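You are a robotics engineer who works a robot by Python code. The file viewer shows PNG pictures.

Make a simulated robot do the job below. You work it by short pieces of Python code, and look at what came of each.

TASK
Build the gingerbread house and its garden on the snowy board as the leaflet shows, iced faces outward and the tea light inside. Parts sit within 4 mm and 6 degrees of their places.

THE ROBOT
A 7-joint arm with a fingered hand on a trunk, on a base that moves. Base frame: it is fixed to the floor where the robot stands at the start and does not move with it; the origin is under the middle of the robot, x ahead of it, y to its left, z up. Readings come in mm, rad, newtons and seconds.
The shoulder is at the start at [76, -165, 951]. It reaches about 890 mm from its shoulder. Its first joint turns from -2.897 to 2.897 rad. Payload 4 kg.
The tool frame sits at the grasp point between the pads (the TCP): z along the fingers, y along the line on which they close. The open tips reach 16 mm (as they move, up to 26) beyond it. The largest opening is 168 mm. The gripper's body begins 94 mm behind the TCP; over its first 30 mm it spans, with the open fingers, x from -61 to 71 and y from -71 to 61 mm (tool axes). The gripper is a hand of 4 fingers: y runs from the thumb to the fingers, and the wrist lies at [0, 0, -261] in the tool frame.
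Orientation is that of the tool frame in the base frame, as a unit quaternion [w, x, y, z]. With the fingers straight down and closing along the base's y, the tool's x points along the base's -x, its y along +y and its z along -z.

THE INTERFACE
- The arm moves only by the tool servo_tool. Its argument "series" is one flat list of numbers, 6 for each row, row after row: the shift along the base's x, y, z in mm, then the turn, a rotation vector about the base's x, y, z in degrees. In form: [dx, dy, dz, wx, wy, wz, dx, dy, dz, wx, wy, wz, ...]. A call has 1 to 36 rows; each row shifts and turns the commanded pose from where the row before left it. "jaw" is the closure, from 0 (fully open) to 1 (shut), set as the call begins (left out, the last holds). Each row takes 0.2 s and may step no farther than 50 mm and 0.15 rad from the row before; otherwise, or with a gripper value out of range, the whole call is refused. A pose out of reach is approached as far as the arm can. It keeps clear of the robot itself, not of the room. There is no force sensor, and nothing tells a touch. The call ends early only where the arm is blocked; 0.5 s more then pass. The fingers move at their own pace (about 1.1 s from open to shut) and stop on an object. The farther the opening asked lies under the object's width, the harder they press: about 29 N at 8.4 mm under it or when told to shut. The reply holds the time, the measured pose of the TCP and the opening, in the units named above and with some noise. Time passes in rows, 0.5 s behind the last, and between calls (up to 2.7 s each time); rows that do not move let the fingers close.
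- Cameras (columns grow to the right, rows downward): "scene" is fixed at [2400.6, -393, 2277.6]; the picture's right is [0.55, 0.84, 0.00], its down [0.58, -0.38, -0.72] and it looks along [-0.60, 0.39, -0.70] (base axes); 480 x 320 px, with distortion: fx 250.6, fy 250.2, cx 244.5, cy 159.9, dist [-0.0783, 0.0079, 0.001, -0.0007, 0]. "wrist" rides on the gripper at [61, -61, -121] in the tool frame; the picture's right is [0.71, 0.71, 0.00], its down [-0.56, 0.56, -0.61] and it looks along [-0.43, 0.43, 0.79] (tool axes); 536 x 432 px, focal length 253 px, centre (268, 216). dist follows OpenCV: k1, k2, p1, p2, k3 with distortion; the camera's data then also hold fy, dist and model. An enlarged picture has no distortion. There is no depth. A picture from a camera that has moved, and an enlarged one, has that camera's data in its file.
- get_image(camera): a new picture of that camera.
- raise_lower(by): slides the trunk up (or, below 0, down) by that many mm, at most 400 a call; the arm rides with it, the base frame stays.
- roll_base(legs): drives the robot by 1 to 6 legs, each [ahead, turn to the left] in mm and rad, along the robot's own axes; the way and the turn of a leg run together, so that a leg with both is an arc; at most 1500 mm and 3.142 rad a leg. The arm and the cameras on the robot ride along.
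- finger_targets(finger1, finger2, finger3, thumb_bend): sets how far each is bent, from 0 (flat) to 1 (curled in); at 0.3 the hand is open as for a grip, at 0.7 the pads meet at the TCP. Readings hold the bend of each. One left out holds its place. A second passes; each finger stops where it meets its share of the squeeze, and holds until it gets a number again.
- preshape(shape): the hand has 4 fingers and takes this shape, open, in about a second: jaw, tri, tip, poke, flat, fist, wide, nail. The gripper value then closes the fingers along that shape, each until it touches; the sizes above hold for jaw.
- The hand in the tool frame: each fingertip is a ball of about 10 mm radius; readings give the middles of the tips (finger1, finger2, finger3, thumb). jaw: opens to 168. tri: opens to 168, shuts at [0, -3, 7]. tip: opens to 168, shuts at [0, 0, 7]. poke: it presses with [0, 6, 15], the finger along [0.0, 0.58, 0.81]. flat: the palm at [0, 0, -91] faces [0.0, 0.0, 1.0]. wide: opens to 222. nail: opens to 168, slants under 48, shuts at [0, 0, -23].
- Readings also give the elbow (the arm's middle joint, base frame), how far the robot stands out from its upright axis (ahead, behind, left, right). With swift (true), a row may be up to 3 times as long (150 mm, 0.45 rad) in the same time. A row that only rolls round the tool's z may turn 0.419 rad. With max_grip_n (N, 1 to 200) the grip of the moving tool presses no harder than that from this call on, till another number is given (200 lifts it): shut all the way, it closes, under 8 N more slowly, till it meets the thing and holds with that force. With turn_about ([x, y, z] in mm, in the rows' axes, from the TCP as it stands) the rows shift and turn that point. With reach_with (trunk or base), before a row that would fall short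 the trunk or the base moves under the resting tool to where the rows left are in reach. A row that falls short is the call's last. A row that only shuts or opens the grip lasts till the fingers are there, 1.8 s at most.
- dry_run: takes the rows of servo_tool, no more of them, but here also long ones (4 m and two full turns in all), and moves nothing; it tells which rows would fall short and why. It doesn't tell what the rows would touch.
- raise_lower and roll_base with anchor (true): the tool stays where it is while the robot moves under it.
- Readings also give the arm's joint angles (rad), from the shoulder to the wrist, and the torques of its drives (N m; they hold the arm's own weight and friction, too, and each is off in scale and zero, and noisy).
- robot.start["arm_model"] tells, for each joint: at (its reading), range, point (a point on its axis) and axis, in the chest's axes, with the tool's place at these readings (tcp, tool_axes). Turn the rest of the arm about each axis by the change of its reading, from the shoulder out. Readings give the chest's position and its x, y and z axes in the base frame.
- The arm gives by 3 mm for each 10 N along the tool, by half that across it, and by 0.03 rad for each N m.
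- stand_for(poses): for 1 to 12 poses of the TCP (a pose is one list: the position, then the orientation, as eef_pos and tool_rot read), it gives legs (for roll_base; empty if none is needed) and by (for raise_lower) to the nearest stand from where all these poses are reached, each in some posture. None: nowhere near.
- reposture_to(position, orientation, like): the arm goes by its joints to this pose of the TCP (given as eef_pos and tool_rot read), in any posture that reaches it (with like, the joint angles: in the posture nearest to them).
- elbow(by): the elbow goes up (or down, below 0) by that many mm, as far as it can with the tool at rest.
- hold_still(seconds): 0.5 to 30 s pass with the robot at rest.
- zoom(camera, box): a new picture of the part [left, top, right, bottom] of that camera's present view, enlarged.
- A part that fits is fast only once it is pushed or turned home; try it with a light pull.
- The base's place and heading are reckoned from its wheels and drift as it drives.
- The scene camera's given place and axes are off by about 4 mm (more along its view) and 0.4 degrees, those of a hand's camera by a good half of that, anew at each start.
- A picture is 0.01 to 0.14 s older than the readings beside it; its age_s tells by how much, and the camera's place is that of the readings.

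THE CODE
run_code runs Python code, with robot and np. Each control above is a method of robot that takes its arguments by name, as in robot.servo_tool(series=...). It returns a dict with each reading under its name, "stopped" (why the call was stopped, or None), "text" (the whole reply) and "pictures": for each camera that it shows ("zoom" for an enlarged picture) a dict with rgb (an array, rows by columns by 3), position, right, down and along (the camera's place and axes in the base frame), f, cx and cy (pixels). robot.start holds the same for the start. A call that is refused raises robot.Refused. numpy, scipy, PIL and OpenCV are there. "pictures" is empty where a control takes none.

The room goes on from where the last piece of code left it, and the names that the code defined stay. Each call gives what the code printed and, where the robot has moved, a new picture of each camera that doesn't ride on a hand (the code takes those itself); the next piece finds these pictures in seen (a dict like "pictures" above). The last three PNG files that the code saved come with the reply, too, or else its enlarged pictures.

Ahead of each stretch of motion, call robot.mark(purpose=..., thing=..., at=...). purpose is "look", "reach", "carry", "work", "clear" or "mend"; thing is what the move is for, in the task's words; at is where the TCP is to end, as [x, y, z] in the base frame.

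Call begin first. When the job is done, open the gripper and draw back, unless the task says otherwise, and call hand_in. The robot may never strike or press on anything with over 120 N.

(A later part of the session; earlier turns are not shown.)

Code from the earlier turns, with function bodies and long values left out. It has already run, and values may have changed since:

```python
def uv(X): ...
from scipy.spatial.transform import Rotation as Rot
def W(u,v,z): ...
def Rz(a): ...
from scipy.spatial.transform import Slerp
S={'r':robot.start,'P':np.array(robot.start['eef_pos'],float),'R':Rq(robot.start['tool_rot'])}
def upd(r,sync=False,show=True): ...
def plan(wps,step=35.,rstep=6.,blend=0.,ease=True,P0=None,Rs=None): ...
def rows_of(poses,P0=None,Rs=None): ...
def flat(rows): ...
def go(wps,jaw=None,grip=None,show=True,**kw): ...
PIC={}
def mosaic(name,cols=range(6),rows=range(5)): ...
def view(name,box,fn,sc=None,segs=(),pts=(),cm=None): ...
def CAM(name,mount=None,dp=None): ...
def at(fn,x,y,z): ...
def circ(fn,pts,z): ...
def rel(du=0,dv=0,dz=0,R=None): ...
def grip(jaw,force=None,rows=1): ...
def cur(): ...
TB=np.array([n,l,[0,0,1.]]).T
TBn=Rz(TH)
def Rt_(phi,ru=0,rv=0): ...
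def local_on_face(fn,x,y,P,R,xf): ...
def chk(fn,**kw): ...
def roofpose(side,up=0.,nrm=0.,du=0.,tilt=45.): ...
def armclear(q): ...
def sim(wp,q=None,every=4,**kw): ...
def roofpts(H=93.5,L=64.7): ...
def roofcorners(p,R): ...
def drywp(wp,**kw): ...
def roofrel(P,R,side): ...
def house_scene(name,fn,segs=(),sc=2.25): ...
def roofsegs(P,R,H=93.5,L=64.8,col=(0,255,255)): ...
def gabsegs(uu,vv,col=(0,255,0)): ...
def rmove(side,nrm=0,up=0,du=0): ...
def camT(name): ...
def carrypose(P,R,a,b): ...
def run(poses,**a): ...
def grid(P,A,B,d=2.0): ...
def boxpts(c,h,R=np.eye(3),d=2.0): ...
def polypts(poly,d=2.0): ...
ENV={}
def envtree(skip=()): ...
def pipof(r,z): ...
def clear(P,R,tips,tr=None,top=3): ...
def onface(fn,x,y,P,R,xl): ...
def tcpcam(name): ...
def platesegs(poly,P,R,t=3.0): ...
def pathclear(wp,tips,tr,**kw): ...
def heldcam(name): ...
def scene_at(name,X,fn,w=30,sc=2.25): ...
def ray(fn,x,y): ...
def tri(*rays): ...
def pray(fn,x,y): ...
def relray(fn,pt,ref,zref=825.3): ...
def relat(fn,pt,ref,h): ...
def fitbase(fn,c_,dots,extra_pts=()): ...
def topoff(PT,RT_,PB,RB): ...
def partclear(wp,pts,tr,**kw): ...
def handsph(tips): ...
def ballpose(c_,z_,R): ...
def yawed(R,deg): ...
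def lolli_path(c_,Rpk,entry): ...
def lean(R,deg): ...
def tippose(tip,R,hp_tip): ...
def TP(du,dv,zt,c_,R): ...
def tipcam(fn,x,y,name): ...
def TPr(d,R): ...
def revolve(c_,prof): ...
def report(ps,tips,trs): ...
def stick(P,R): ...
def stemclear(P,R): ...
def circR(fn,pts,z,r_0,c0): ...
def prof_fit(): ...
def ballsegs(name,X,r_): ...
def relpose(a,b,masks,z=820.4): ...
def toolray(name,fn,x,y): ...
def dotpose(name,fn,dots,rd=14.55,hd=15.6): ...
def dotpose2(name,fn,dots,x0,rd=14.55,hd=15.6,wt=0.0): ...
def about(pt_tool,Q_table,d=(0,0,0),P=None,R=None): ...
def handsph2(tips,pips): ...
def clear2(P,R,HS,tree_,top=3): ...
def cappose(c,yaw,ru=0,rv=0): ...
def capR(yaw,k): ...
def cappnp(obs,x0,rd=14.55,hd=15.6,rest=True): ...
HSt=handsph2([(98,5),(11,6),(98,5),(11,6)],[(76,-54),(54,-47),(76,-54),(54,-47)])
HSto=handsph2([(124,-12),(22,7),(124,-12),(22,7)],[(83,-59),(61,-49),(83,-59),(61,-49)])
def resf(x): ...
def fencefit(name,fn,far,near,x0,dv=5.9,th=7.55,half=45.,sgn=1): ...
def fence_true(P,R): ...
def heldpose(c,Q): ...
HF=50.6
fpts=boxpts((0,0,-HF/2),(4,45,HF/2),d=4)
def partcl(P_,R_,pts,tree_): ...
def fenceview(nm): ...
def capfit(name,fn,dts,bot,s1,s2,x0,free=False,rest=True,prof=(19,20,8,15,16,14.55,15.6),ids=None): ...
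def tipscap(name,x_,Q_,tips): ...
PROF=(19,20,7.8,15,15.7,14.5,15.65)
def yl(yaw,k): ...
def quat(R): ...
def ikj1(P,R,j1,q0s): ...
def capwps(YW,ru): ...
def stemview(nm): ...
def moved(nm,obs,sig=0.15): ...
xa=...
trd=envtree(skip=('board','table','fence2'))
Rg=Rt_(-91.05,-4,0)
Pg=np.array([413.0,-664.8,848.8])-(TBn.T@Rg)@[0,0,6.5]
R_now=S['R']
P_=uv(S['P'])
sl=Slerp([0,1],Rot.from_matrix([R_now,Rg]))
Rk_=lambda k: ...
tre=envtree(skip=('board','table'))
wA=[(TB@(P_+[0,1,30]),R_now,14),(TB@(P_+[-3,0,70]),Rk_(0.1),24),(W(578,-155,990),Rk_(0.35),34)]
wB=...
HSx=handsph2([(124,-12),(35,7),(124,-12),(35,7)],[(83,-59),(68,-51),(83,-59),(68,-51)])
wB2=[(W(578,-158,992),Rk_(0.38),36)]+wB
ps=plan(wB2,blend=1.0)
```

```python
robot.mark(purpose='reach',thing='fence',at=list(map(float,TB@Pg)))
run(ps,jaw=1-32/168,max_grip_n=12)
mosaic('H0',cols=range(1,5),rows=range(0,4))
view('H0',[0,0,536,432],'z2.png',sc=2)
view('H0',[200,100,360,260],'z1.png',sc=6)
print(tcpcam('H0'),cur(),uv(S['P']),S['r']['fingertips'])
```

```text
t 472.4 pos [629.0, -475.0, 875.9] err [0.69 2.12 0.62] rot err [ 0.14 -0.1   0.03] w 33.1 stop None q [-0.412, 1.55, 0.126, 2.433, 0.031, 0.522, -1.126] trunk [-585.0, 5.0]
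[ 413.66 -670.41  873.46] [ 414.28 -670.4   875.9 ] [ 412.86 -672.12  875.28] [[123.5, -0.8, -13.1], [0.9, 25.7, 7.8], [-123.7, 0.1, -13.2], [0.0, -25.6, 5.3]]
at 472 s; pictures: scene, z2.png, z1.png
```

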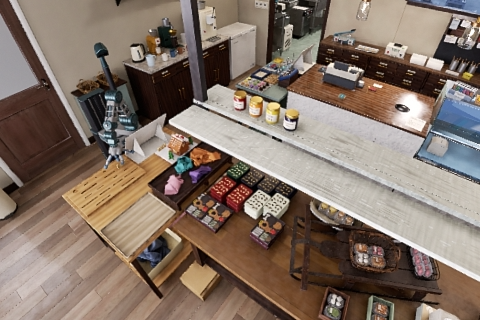

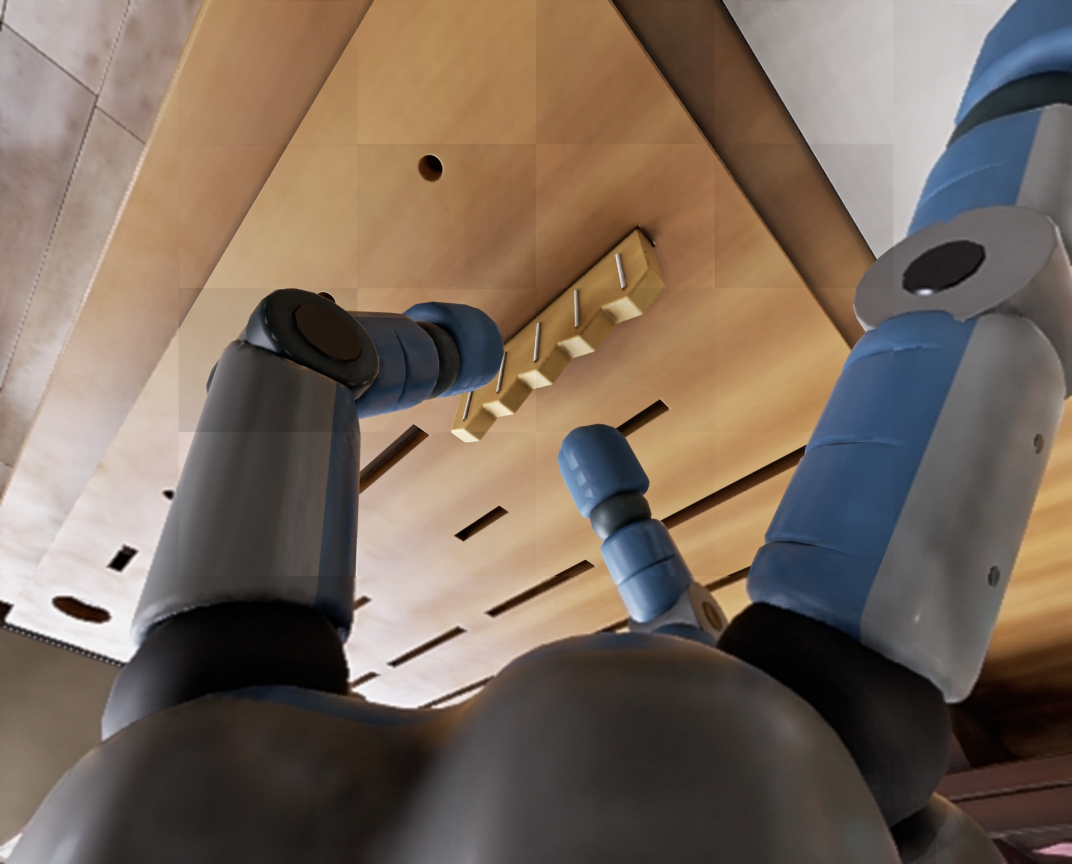

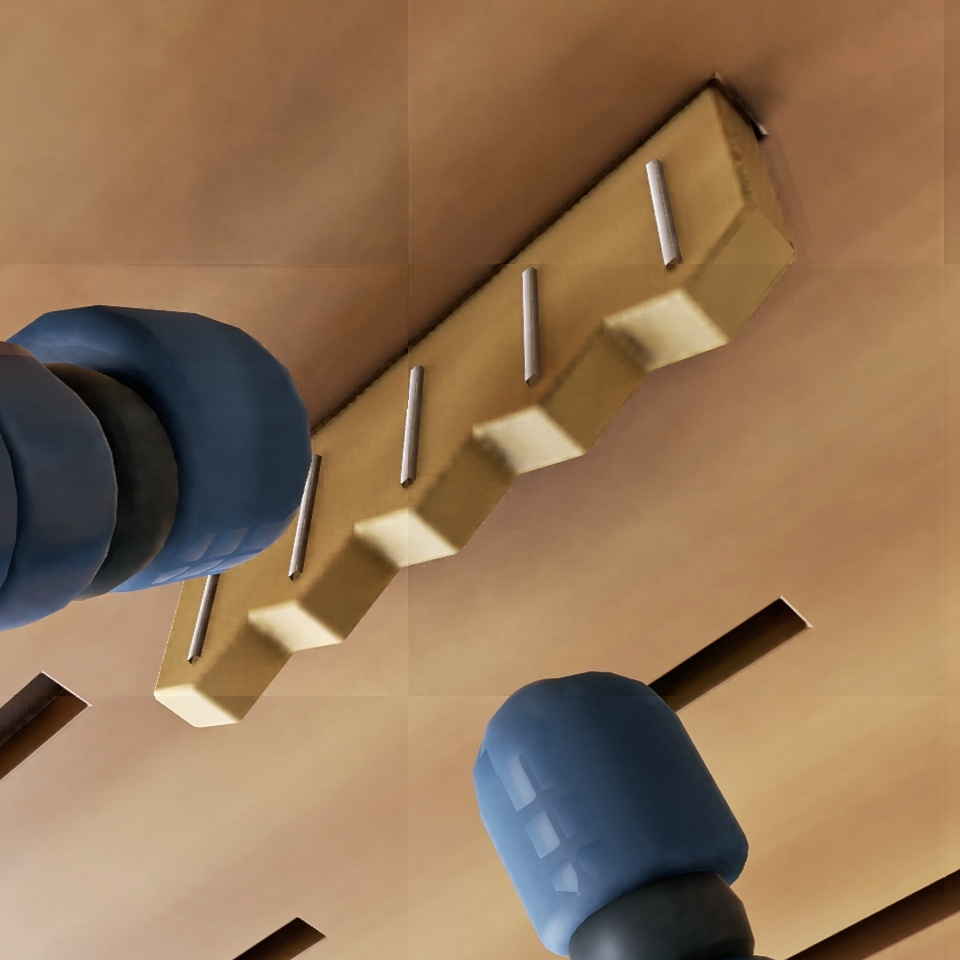

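```python
farH=[(795,255),(729,343),(647,373),(586,453),(516,475),(459,552),(399,569),(344,642),(291,653),(240,722),(196,727)]
nearH=[(748,203),(681,288),(603,319),(538,404),(473,428),(410,507),(354,524),(297,599),(248,613),(192,683),(154,694)]
Pa,Ra=fencefit('H0','z1.png',farH,nearH,[413,-666,858.5,0,0,-1],dv=5.85,th=7.45,half=44.5)
Pt,Rt_f=fence_true(Pa,Ra); print('true',Pt,Rot.from_matrix(Rt_f).as_rotvec(degrees=True))
print('slot',at('z1.png',716,72,820.4),at('z1.png',768,135,820.4),at('z1.png',313,431,820.4))
off=tcpcam('H0')-uv(S['P']); Rt=TBn.T@Rg
tgt=Pt+Rt_f@[0,1.2,-10.3]; Pg=tgt-Rt@[0,0.3,6.5]-off; print(tgt,off,Pg)
```

```text
fence [ 412.98 -665.8   856.76   -1.35   -0.84   -1.72] res 0.62
true [ 413.47 -665.78  857.23] [-0.66 -0.12 -1.44]
slot [ 408.71 -619.61  820.4 ] [ 418.16 -619.83  820.4 ] [ 407.67 -684.47  820.4 ]
[ 413.52 -664.7   846.92] [ 0.8   1.71 -1.83] [ 412.43 -665.96  855.23]
at 472 s; pictures: none, as the robot has not moved
```

```python
Pg=np.array([412.6,-666.1,855.4])
go([(TB@(Pg+[0,-1,7]),Rg,9),(TB@Pg,Rg,5)],jaw=1-24/168)
mosaic('H1',cols=range(2,5),rows=range(0,4))
view('H1',[200,100,360,260],'z1.png',sc=6)
print(tcpcam('H1'),cur(),uv(S['P']),S['r']['fingertips'],S['r']['joint torques'])
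```

```text
t 473.6 pos [623.9, -470.8, 855.0] err [-1.77  0.64 -0.4 ] rot err [ 0.14 -0.1   0.03] w 24.1 stop None q [-0.414, 1.55, 0.182, 2.461, 0.03, 0.438, -1.121] trunk [-585.0, 5.0]
[ 412.3  -665.06  855.16] [ 411.05 -664.64  855.  ] [ 412.46 -665.88  855.4 ] [[123.5, -0.8, -13.1], [0.0, 20.7, 6.1], [-124.6, -0.2, -12.7], [0.1, -21.2, 6.4]] [-0.11, 0.1, -8.51, -3.61, -0.02, -0.15, 0.04]
at 474 s; pictures: scene, z1.png
```

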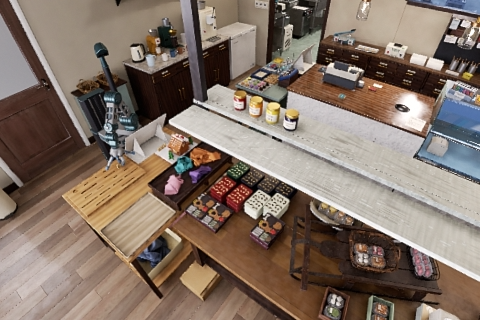

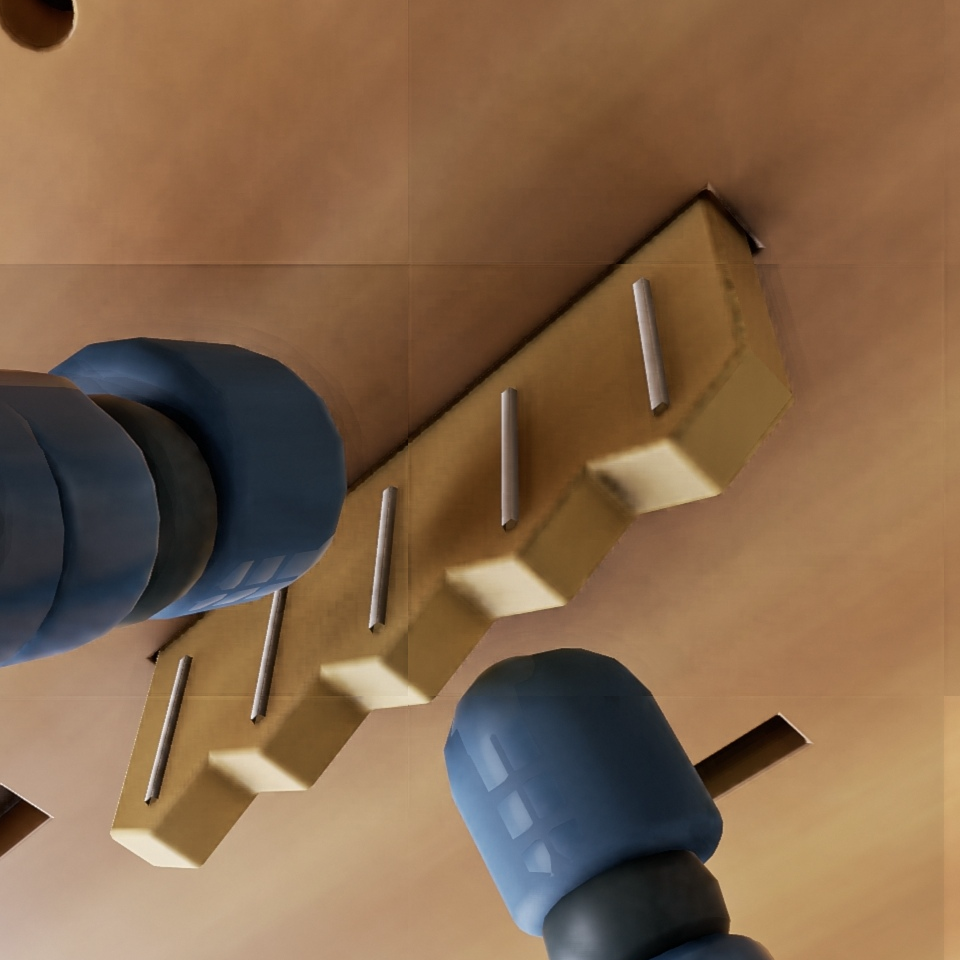

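```python
farH1=[(794,398),(721,494),(638,516),(565,604),(495,619),(431,703),(369,710),(309,789),(257,793),(200,867),(155,866)]
nearH1=[(742,345),(668,437),(586,463),(513,554),(445,570),(379,656),(321,665),(258,747),(209,752),(148,828),(111,831)]
Pb2,Rb2=fencefit('H1','z1.png',farH1,nearH1,[413,-666,858.5,0,0,-1],dv=5.85,th=7.45,half=44.5)
sl_=[at('z1.png',709,183,820.4),at('z1.png',765,247,820.4),at('z1.png',147,658,820.4)]; print('slot',np.round(sl_,2),np.linalg.norm(sl_[0]-sl_[2]))
Pt,Rt_f=fence_true(Pb2,Rb2); mid=tcpcam('H1')+TBn.T@PIC['H1']['Rt']@[0,0.3,6.5]; print('true',Pt,Rot.from_matrix(Rt_f).as_rotvec(degrees=True),'tips mid',mid)
du=Pt[0]-mid[0]; print('du',du); assert abs(du)<1.6
if abs(du)>0.7: run([rel(du,0,0)])
grip(1.0,12,rows=2)
robot.mark(purpose='carry',thing='fence',at=list(map(float,W(535.3,-171,856))))
go([rel(0,0,15)+(5,),rel(0,-18,30)+(12,)])
mosaic('H2',cols=range(2,5),rows=range(0,4))
view('H2',[200,100,360,260],'z2.png',sc=6)
print(tcpcam('H2'),cur(),uv(S['P']),S['r']['fingertips'],S['r']['joint torques'])
```

```text
fence [ 413.36 -664.96  858.05   -0.65   -1.87   -1.36] res 0.54
slot [[ 409.58 -618.96  820.4 ]
 [ 419.03 -619.11  820.4 ]
 [ 408.15 -710.52  820.4 ]] 91.57889320949047
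true [ 413.84 -664.95  858.52] [ 0.04 -1.15 -1.07] tips mid [ 412.62 -665.51  848.67]
du 1.22041603754559
t 474.0 pos [625.5, -470.2, 857.2] err [-1.31  0.8   1.8 ] rot err [ 0.14 -0.1   0.03] w 24.1 stop None q [-0.415, 1.548, 0.182, 2.461, 0.031, 0.438, -1.117] trunk [-583.0, 7.0]
t 476.0 pos [625.5, -470.3, 857.2] err [-1.31  0.7   1.8 ] rot err [ 0.14 -0.1   0.03] w 6.7 stop None q [-0.415, 1.548, 0.182, 2.461, 0.031, 0.438, -1.117] trunk [-583.0, 7.0]
   tips [[106.4, 0.1, 1.3], [-0.1, 11.9, 6.0], [-107.2, -0.3, -0.2], [-0.3, -9.9, 5.8]] [0.2, 0.7, 0.19, 0.68]
t 477.7 pos [632.6, -487.1, 885.9] err [-0.72  0.68  0.5 ] rot err [ 0.14 -0.1   0.03] w 6.7 stop None q [-0.403, 1.562, 0.108, 2.382, 0.031, 0.586, -1.148] trunk [-583.0, 7.0]
[ 413.54 -682.59  884.46] [ 413.25 -682.98  885.9 ] [ 413.68 -683.87  885.4 ] [[97.3, -0.3, 4.6], [-0.1, 11.9, 6.0], [-97.4, -0.7, 5.2], [-0.3, -9.9, 5.8]] [-0.2, -0.29, -7.96, -4.72, 0.13, -0.02, 0.09]
at 478 s; pictures: scene, z2.png
```

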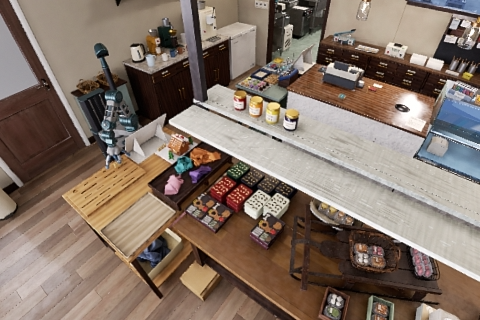

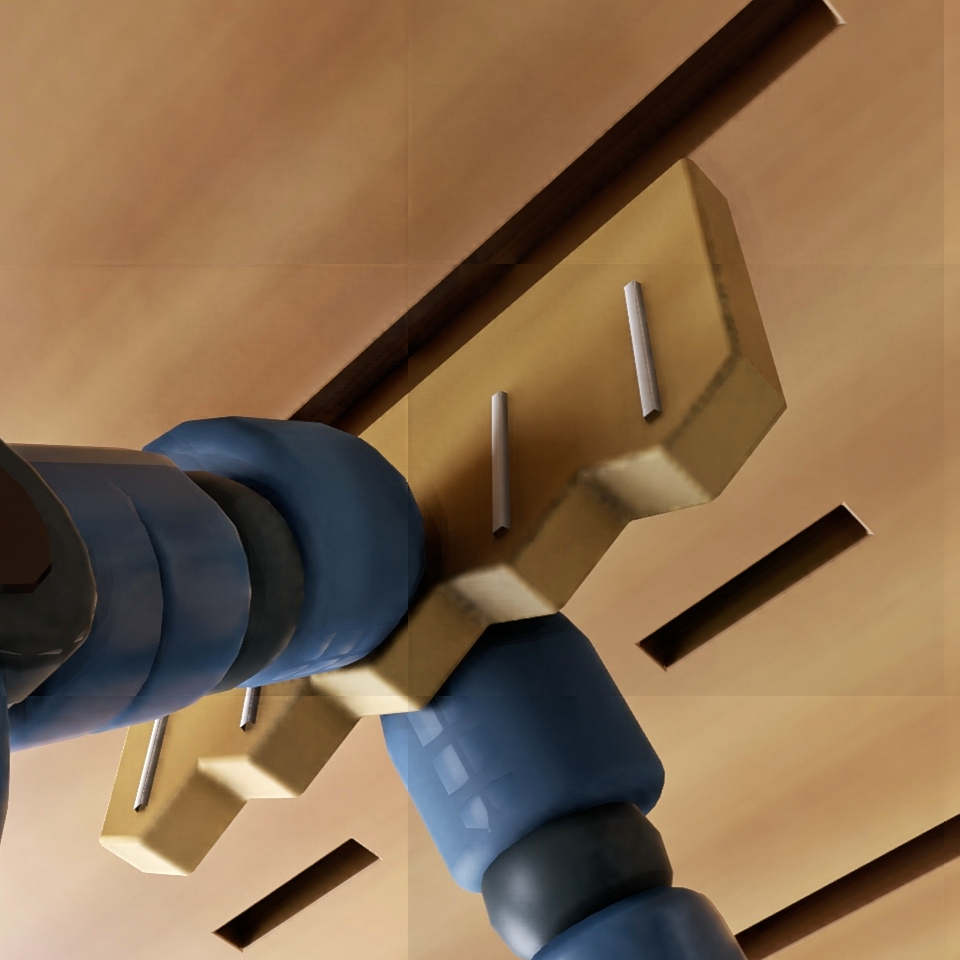

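```python
farH2=[(787,407),(713,501),(631,521),(559,612),(488,625),(424,709),(361,717),(300,796),(247,799),(191,875),(145,872)]
nearH2=[(735,354),(660,445),(578,472),(505,564),(440,581),(372,664),(310,674),(248,755),(198,760),(138,836),(100,840)]
Pa,Ra=fencefit('H2','z2.png',farH2,nearH2,[413,-683,888,0,0,-1],dv=5.85,th=7.45,half=44.5)
Pt,Rt_f=fence_true(Pa,Ra); print('true',Pt,Rot.from_matrix(Rt_f).as_rotvec(degrees=True))
print('bottom',onface('z2.png',687,157,Pt,Rt_f,-4),onface('z2.png',360,436,Pt,Rt_f,-4),onface('z2.png',728,199,Pt,Rt_f,4))
# the same check on the first fence, for comparison
Rt=TBn.T@PIC['H2']['Rt']; S['hp']=Rt.T@(Pt-tcpcam('H2')); S['hR']=Rt.T@Rt_f; print(S['hp'])
del ENV['fence2']; tre=envtree(skip=('board','table'))
Ph,Rh=heldpose([535.2,-171.3,825.3+HF+7],Rz(-0.5)); print(Ph,Rot.from_matrix(TBn.T@Rh@S['R'].T@TBn).as_rotvec(degrees=True))
wps=[(W(440,-714,905),S['R'],26),(W(552,-725,928),Rh,42),(W(584,-580,955),Rh,45),(W(572,-400,998),Rh,45),(W(567,-255,1012),Rh,44),(W(560,-172,975),Rh,36),(TB@(Ph+[6,0,32]),Rh,26),(TB@Ph,Rh,12)]
ps=plan(wps,blend=1.1); print(len(ps))
for P1,R1 in ps: print(uv(P1).round(),clear2(uv(P1),R1,HSt,tre,2),partcl(uv(P1),R1,fpts,tre))
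print(robot.dry_run(series=flat(rows_of(ps+[(TB@(Ph-[0,0,24]),Rh)])))['text'].split('\n')[0][:200])
q_=sim(wps,blend=1.1)
```

```text
fence [ 414.19 -683.28  888.16   -0.98   -0.52   -1.83] res 0.52
true [ 414.69 -683.27  888.62] [-0.29  0.2  -1.55]
bottom [ -4.    44.85 -51.31] [ -4.    -6.08 -51.14] [  4.    44.8  -54.09]
[-0.94  1.17 -4.1 ]
[ 534.05 -170.62  878.74] [ 0.38 -0.34  1.08]
26
[ 417. -688.  888.] [(34.1, 'f1 dist 1.0', 'leaflet'), (60.6, 'cam', 'leaflet')] (89.3, 'leaflet')
[ 426. -697.  894.] [(44.5, 'f1 dist 1.0', 'leaflet'), (63.0, 'cam', 'leaflet')] (99.8, 'leaflet')
[ 448. -708.  903.] [(61.8, 'f1 dist 1.0', 'leaflet'), (63.0, 'cam', 'leaflet')] (116.9, 'leaflet')
[ 480. -717.  913.] [(62.0, 'cam', 'leaflet'), (83.0, 'f1 dist 1.0', 'leaflet')] (137.5, 'leaflet')
[ 517. -718.  921.] [(60.8, 'cam', 'leaflet'), (103.4, 'f1 prox', 'leaflet')] (157.5, 'leaflet')
[ 545. -704.  929.] [(51.4, 'cam', 'leaflet'), (104.9, 'body', 'leaflet')] (164.5, 'leaflet')
[ 563. -674.  937.] [(33.3, 'cam', 'leaflet'), (93.0, 'body', 'leaflet')] (160.3, 'leaflet')
[ 572. -632.  945.] [(28.4, 'cam', 'leaflet'), (75.2, 'f4 prox', 'leaflet')] (148.9, 'leaflet')
[ 578. -589.  954.] [(35.1, 'cam', 'leaflet'), (61.0, 'f4 prox', 'leaflet')] (130.9, 'leaflet')
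[ 581. -546.  963.] [(39.1, 'cam', 'leaflet'), (59.8, 'f4 prox', 'leaflet')] (122.6, 'leaflet')
[ 579. -503.  973.] [(41.1, 'cam', 'leaflet'), (56.1, 'f4 prox', 'leaflet')] (112.3, 'fenceR')
[ 576. -460.  984.] [(44.1, 'cam', 'leaflet'), (51.5, 'f4 prox', 'leaflet')] (93.4, 'fenceR')
[ 573. -417.  993.] [(47.3, 'f4 prox', 'leaflet'), (48.0, 'cam', 'leaflet')] (79.3, 'roof-1')
[ 571. -373. 1000.] [(39.3, 'f1 dist 0.1', 'ridge'), (43.9, 'f4 prox', 'leaflet')] (59.5, 'roof-1')
[ 569. -330. 1005.] [(40.3, 'f1 dist 0.1', 'ridge'), (40.7, 'f4 dist 1.0', 'leaflet')] (44.9, 'roof-1')
[ 568. -288. 1007.] [(38.4, 'f4 dist 1.0', 'leaflet'), (40.5, 'f2 dist 0.1', 'ridge')] (43.2, 'ridge')
[ 566. -249. 1004.] [(31.3, 'f2 dist 0.2', 'ridge'), (37.6, 'f4 dist 1.0', 'leaflet')] (45.5, 'ridge')
[ 563. -214.  994.] [(37.3, 'f2 dist 0.2', 'ridge'), (37.5, 'f4 prox', 'leaflet')] (48.2, 'ridge')
[ 560. -189.  977.] [(34.6, 'cam', 'leaflet'), (36.7, 'f4 prox', 'leaflet')] (52.4, 'roof1')
[ 554. -175.  957.] [(32.8, 'cam', 'leaflet'), (35.0, 'f4 prox', 'leaflet')] (50.7, 'cap')
[ 547. -171.  934.] [(30.1, 'cam', 'leaflet'), (33.0, 'f4 prox', 'leaflet')] (34.6, 'cap')
[ 542. -171.  914.] [(32.6, 'body', 'leaflet'), (33.7, 'cam', 'leaflet')] (25.7, 'lolliL')
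[ 538. -171.  899.] [(29.1, 'body', 'leaflet'), (33.8, 'f3 dist 0.0', 'fenceR')] (24.5, 'lolliL')
[ 536. -171.  888.] [(24.3, 'f3 dist 0.0', 'fenceR'), (26.3, 'body', 'leaflet')] (26.6, 'lolliL')
[ 534. -171.  881.] [(19.0, 'f3 dist 0.0', 'fenceR'), (25.4, 'body', 'leaflet')] (27.9, 'lolliL')
[ 534. -171.  879.] [(17.0, 'f3 dist 0.0', 'fenceR'), (25.2, 'body', 'leaflet')] (28.4, 'lolliL')
every row is in reach
0 [ 417.09 -687.77  887.95] [-0.4   1.55  0.12  2.36  0.04  0.6  -1.14] 0.0 leaflet 116
4 [ 516.56 -718.03  921.21] [-0.36  1.28  0.26  2.02  0.05  0.81 -0.94] 0.0 leaflet 150
8 [ 578.47 -588.78  953.94] [-0.59  1.14  0.18  2.    0.08  0.92 -0.61] 0.0 leaflet 116
12 [ 573.2  -416.6   992.77] [-0.9   1.02  0.05  2.01  0.13  1.06 -0.22] 0.0 leaflet 113
16 [ 565.8  -249.41 1003.63] [-1.13  0.81  0.18  1.82  0.16  1.16  0.19] 0.0 leaflet 109
20 [ 547.23 -171.08  934.23] [-1.24  0.75  0.36  1.81  0.11  0.98  0.41] 0.0 leaflet 84
24 [ 534.37 -170.56  881.35] [-1.27  0.78  0.45  1.9   0.09  0.81  0.44] 0.0 leaflet 71
end [ 533.88 -170.56  878.74] [-1.27  0.78  0.45  1.91  0.08  0.81  0.44] 0.0 71
at 478 s; pictures: scene
```

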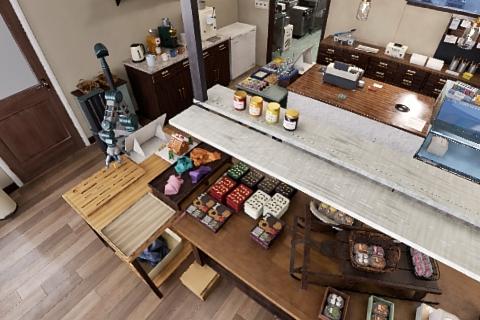

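```python
Ph=Ph+[-0.3,-1.5,0]; wps[-2]=(TB@(Ph+[6,0,32]),Rh,26); wps[-1]=(TB@Ph,Rh,12)
run(plan(wps,blend=1.1))
mosaic('H3',cols=range(1,5),rows=range(0,4))
view('H3',[0,0,536,432],'z1.png',sc=2)
view('H3',[200,100,360,260],'z2.png',sc=6)
view('H3',[250,110,340,180],'z3.png',sc=12)
print(tcpcam('H3'),cur(),uv(S['P']),S['r']['fingertips'],S['r']['joint torques'])
```

```text
t 483.3 pos [561.3, 33.4, 880.7] err [1.53 0.6  1.96] rot err [ 0.12 -0.21  0.04] w 6.6 stop None q [-1.257, 0.759, 0.442, 1.916, 0.087, 0.801, 0.443] trunk [-580.0, 10.0]
[ 534.32 -170.9   879.05] [ 535.22 -172.06  880.7 ] [ 533.58 -172.06  878.74] [[97.2, 0.1, 5.3], [-0.1, 11.9, 6.0], [-97.4, -0.7, 5.2], [0.1, -9.8, 4.8]] [-0.39, -0.21, -12.52, -4.8, -0.01, -0.03, 0.13]
at 483 s; pictures: scene, z1.png, z2.png, z3.png
```

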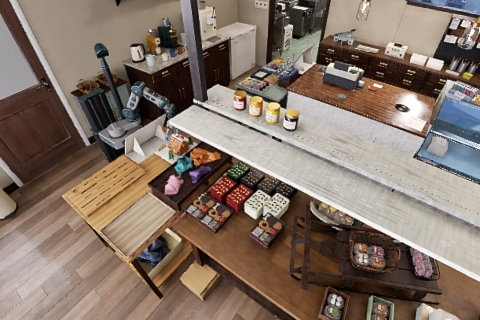

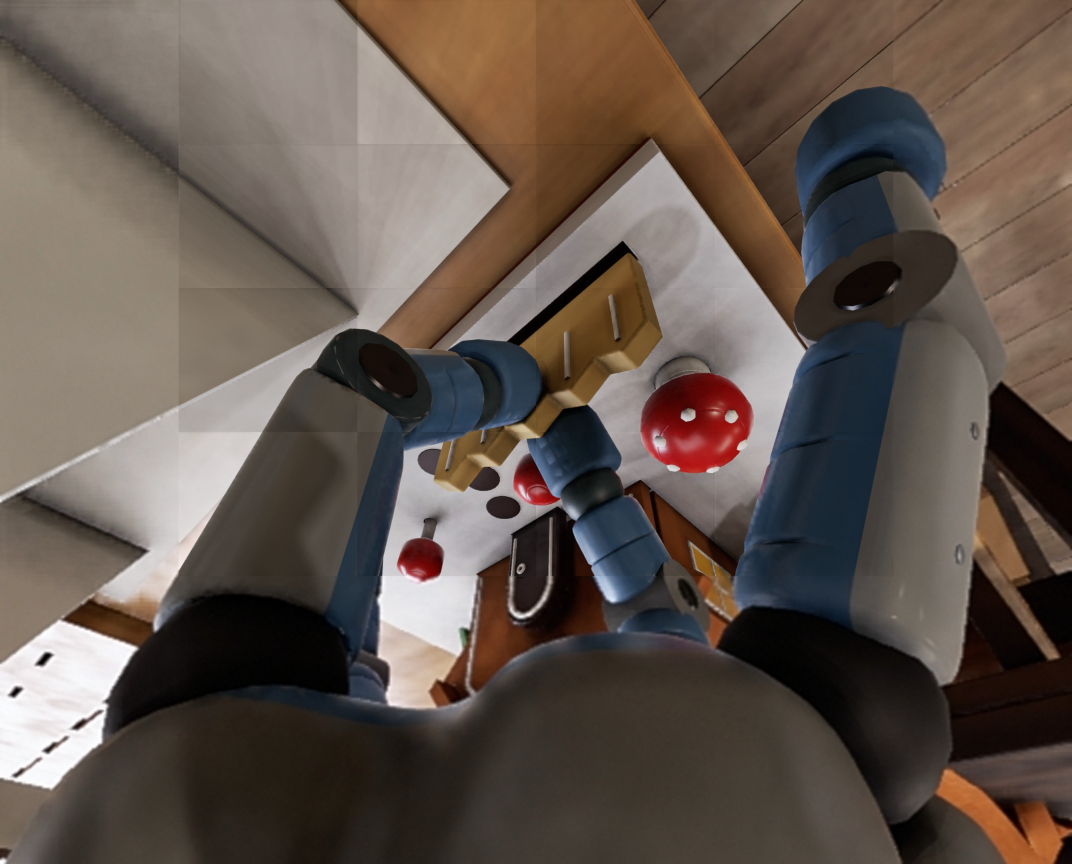

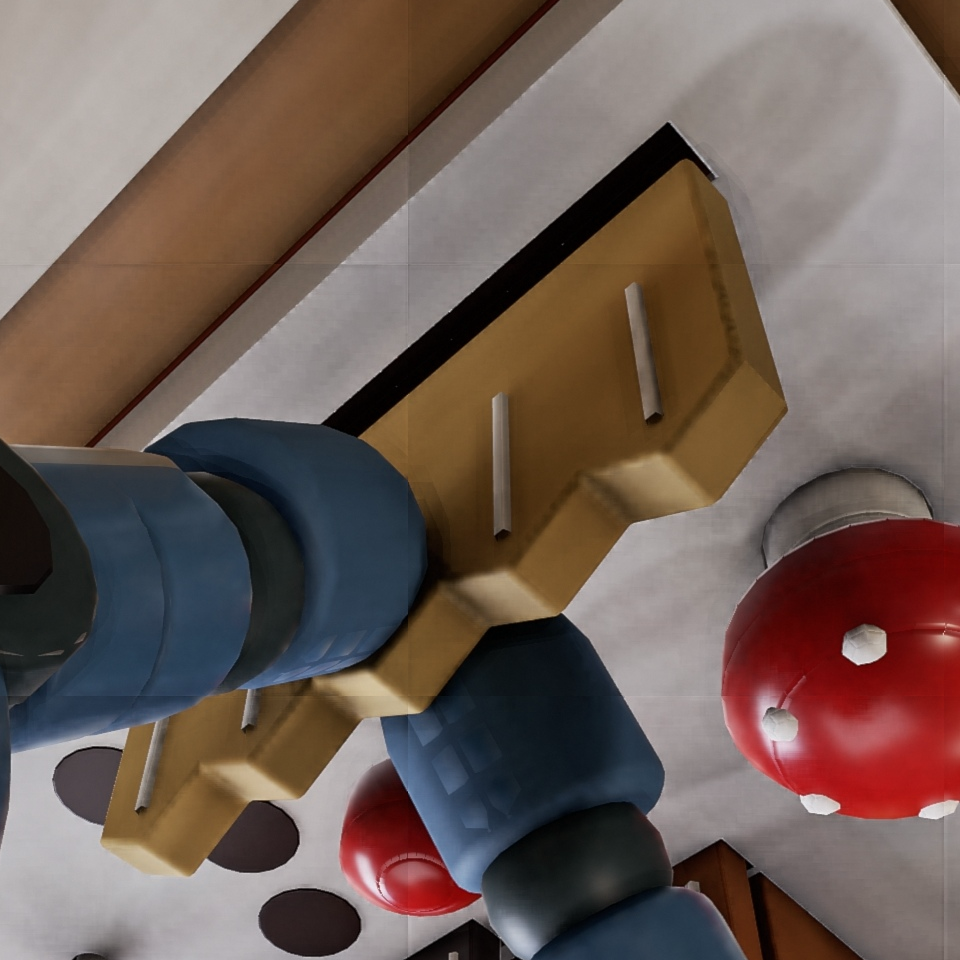

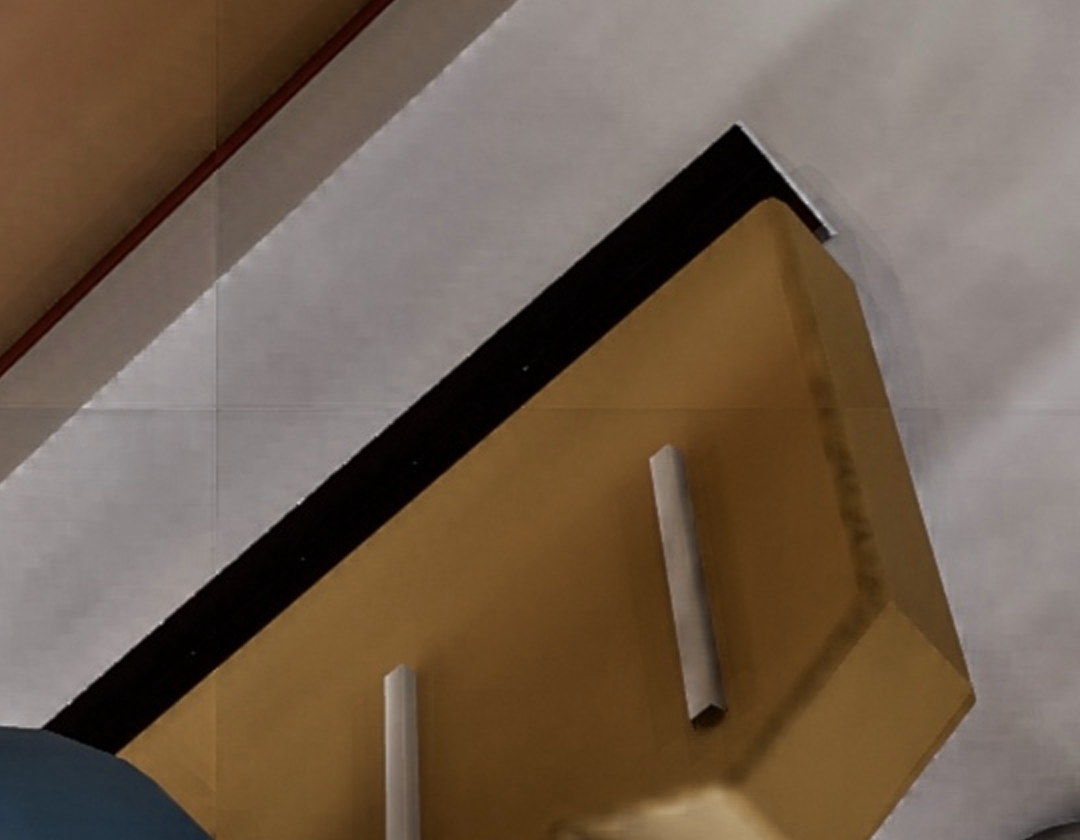

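```python
Pt,Rt_f=heldcam('H3'); zb=(Pt+Rt_f@[0,45,-HF])[2]; print('bottom z near/far',zb.round(2),(Pt+Rt_f@[0,-45,-HF])[2].round(2),Rot.from_matrix(Rt_f).as_rotvec(degrees=True))
a=at('z3.png',738,122,825.3); a2=at('z3.png',836,235,825.3); b=at('z3.png',42,729,825.3); print('slot',a,a2,b,'yaw',np.degrees(np.arctan2(-(a-b)[0],(a-b)[1])))
f1_=at('z3.png',775,194,zb+0.3); f2_=at('z3.png',115,754,zb+0.3); print('fence',f1_,f2_,at('z3.png',856,278,zb+0.3),'yaw',np.degrees(np.arctan2(-(f1_-f2_)[0],(f1_-f2_)[1])))
view('H3',[318,168,368,208],'z4.png',sc=18)
print('lolliR hole',at('z1.png',430,523,825.3),'board corner',at('z1.png',658,151,825.3))
```

```text
bottom z near/far 832.64 832.59 [ 0.03 -0.23 -0.46]
slot [ 530.17 -127.24  825.3 ] [ 539.1  -127.23  825.3 ] [ 529.88 -183.93  825.3 ] yaw -0.28583629687066675
fence [ 531.93 -126.99  832.94] [ 531.57 -178.17  832.94] [ 538.72 -126.69  832.94] yaw -0.4017501896200984
lolliR hole [ 577.66 -295.58  825.3 ] board corner [ 516.39 -103.08  825.3 ]
at 483 s; pictures: z4.png
```

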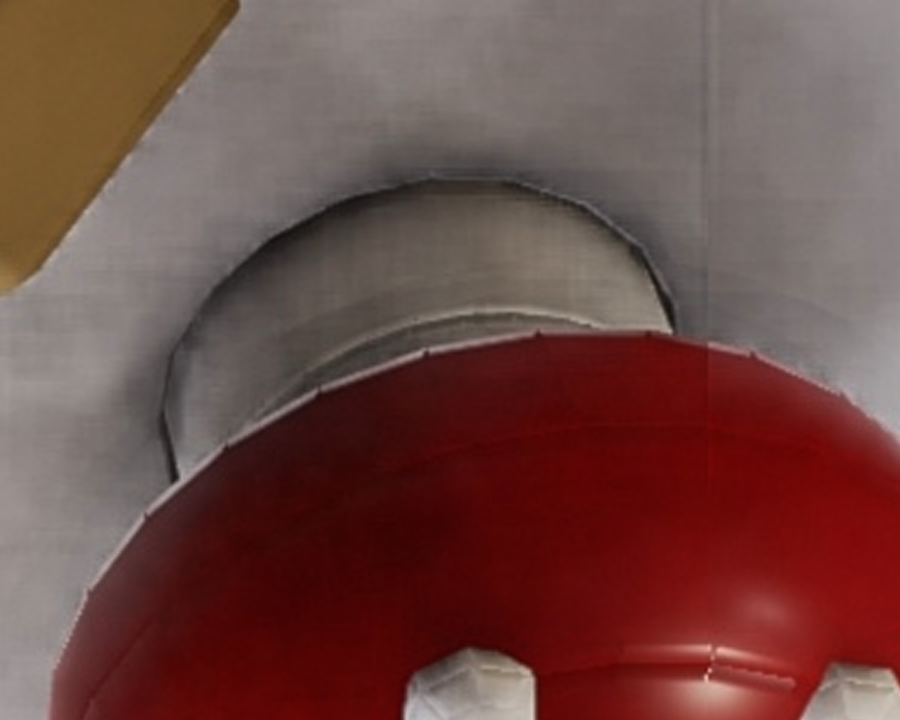

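```python
hc,hd_=circ('z4.png',[(174,480),(160,420),(171,350),(210,290),(270,238),(350,197),(435,177),(515,180),(590,204),(643,246),(674,305)],825.3)
k_=63.7/np.linalg.norm(hc-a[:2]); C=uv(CAM('H3')['position']); print(hc,hd_,'scale',k_)
k_=1+0.7*(k_-1); A_=C+k_*(a-C); print('slot corner',A_,'fence corner',f1_,'height',zb-A_[2])
d_=np.array([A_[0]+0.45-f1_[0],A_[1]-0.5-f1_[1]]); print(d_)
```

```text
[ 591.2  -145.02] 22.951180930039246 scale 1.002012912393526
slot corner [ 530.25 -127.28  825.06] fence corner [ 531.93 -126.99  832.94] height 7.582629305084652
[-1.23 -0.78]
at 483 s; pictures: none, as the robot has not moved
```

```python
run([rel(-0.8,-0.5,-2.5),rel(-1.1,-0.8,-5.2)])
def fenceview2(nm):
    mosaic(nm,cols=range(2,5),rows=range(0,4))
    Pt,Rt_f=heldcam(nm); print('bottom z near/far',(Pt+Rt_f@[0,45,-HF])[2].round(2),(Pt+Rt_f@[0,-45,-HF])[2].round(2))
    view(nm,[250,110,340,180],'z3.png',sc=12); view(nm,[318,168,368,208],'z4.png',sc=18)
    print(tcpcam(nm),cur(),uv(S['P']),S['r']['joint torques'])
fenceview2('H4')
```

```text
t 484.0 pos [559.8, 33.8, 875.1] err [0.77 2.14 1.56] rot err [ 0.12 -0.21  0.04] w 6.6 stop None q [-1.258, 0.763, 0.449, 1.929, 0.086, 0.782, 0.445] trunk [-580.0, 10.0]
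bottom z near/far 825.94 825.89
[ 532.43 -171.34  872.35] [ 533.97 -171.15  875.1 ] [ 532.48 -172.86  873.54] [-0.76, 0.31, -12.69, -4.61, 0.01, -0.03, 0.12]
at 484 s; pictures: scene, z3.png, z4.png
```

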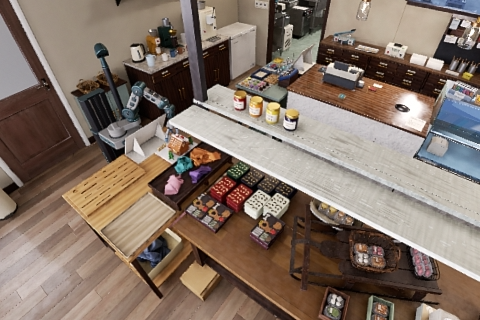

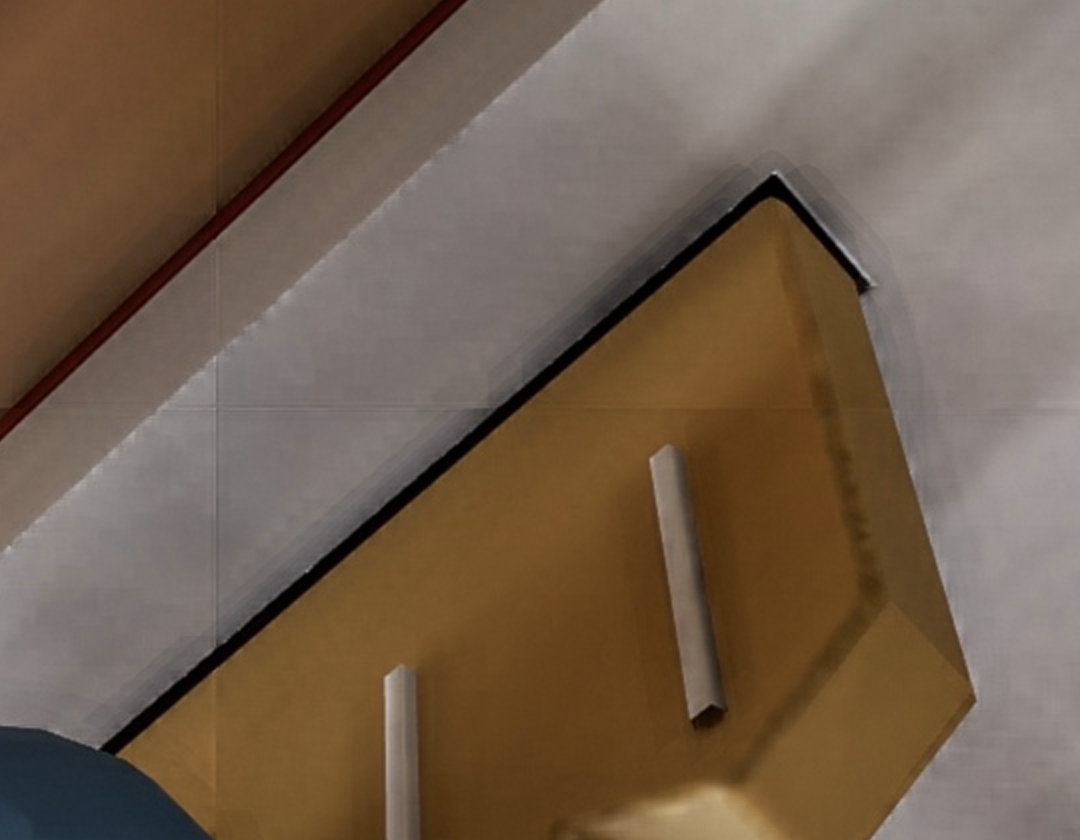

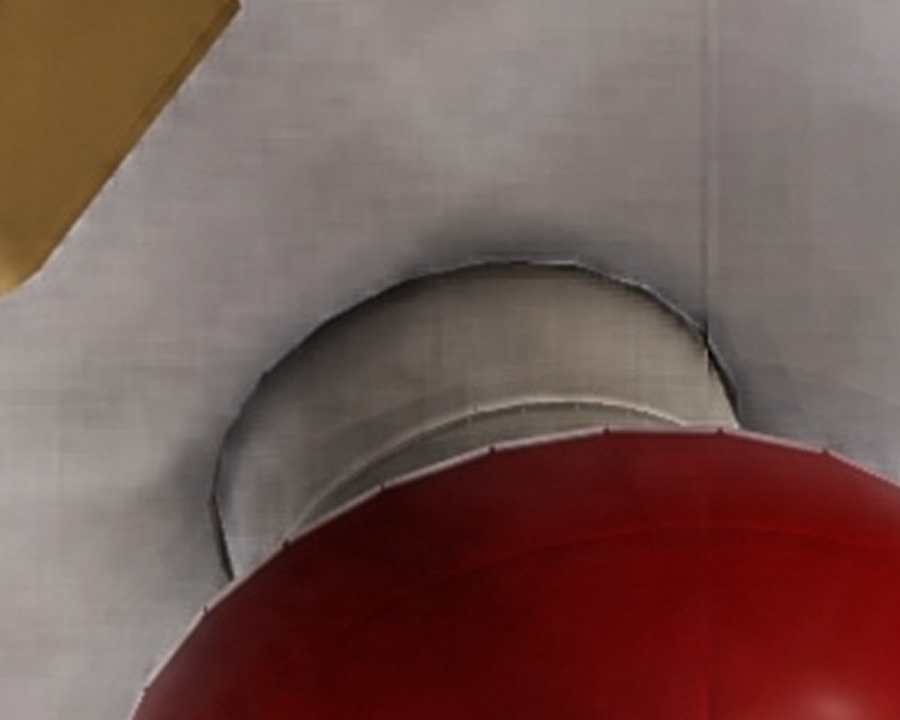

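```python
Pt,Rt_f=heldcam('H4'); zb=(Pt+Rt_f@[0,45,-HF])[2]
a=at('z3.png',777,172,825.3); b=at('z3.png',100,748,825.3)
hc,hd_=circ('z4.png',[(230,575),(210,505),(222,436),(262,375),(323,323),(405,282),(490,262),(575,264),(648,288),(703,332),(735,392)],825.3)
k_=63.65/np.linalg.norm(hc-a[:2]); C=uv(CAM('H4')['position']); A_=C+k_*(a-C); B_=C+k_*(b-C)
f1_=at('z3.png',775,194,zb+0.3); f2_=at('z3.png',115,754,zb+0.3); print('scale',k_,'height',zb-A_[2],'gap near corner',(f1_-A_)[:2],'gap mid',f2_[0]-B_[0])
du=float(np.clip(0.45-(f1_[0]-A_[0]+f2_[0]-B_[0])/2,-0.5,0.5)); dv=float(np.clip(-0.5-(f1_[1]-A_[1]),-0.5,0.5)); print(du,dv)
run([rel(du,dv,-1.2),rel(du,dv,-3.4),rel(du,dv,-6.0)])
fenceview2('H5'); view('H5',[200,100,360,260],'z4.png',sc=6)
```

```text
scale 1.0104705726491634 height 2.364260725573672 gap near corner [-0.12 -0.39] gap mid -0.043145469155319915
0.5 -0.10837970742579728
t 484.8 pos [558.2, 33.0, 868.7] err [-1.34  1.26  1.16] rot err [ 0.12 -0.21  0.04] w 6.7 stop None q [-1.258, 0.761, 0.463, 1.93, 0.086, 0.768, 0.449] trunk [-580.0, 10.0]
bottom z near/far 821.24 821.19
[ 532.97 -169.95  867.65] [ 532.19 -171.31  868.7 ] [ 532.98 -172.97  867.54] [-0.6, -0.24, -11.98, -4.25, -0.13, -0.02, 0.06]
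at 485 s; pictures: scene, z3.png, z4.png
```

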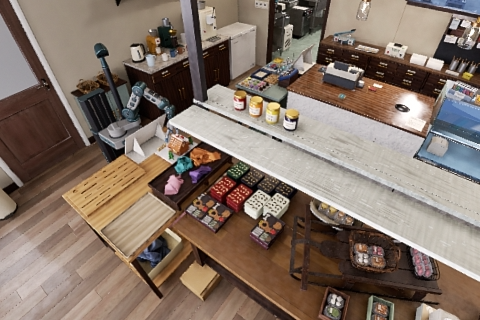

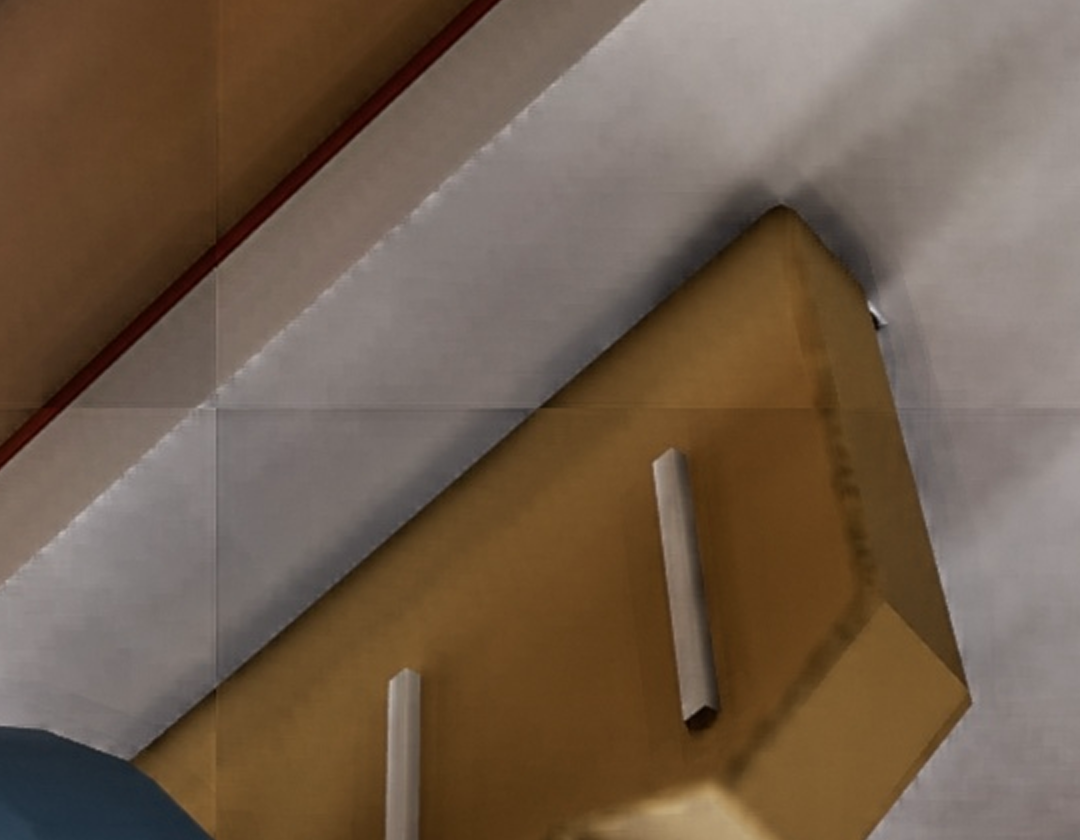

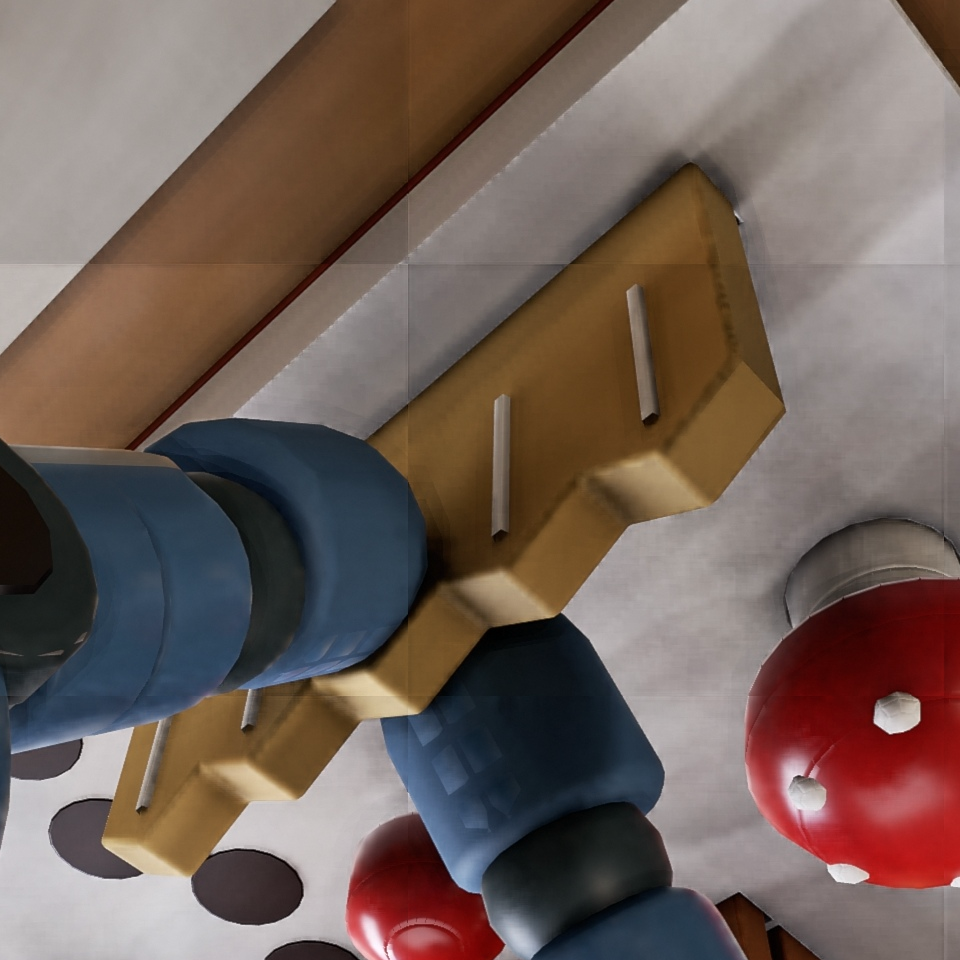

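```python
import inspect
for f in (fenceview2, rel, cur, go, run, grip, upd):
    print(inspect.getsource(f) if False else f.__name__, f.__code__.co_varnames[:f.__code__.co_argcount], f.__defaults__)
print(cur())
fenceview2('H6')
```

```text
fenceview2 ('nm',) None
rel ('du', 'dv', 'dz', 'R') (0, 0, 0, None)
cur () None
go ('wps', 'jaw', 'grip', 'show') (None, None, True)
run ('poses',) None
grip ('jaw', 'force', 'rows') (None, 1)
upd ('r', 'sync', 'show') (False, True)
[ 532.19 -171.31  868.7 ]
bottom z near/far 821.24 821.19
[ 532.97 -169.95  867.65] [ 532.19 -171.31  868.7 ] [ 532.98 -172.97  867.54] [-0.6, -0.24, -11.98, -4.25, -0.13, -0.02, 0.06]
at 485 s; pictures: z3.png, z4.png
```

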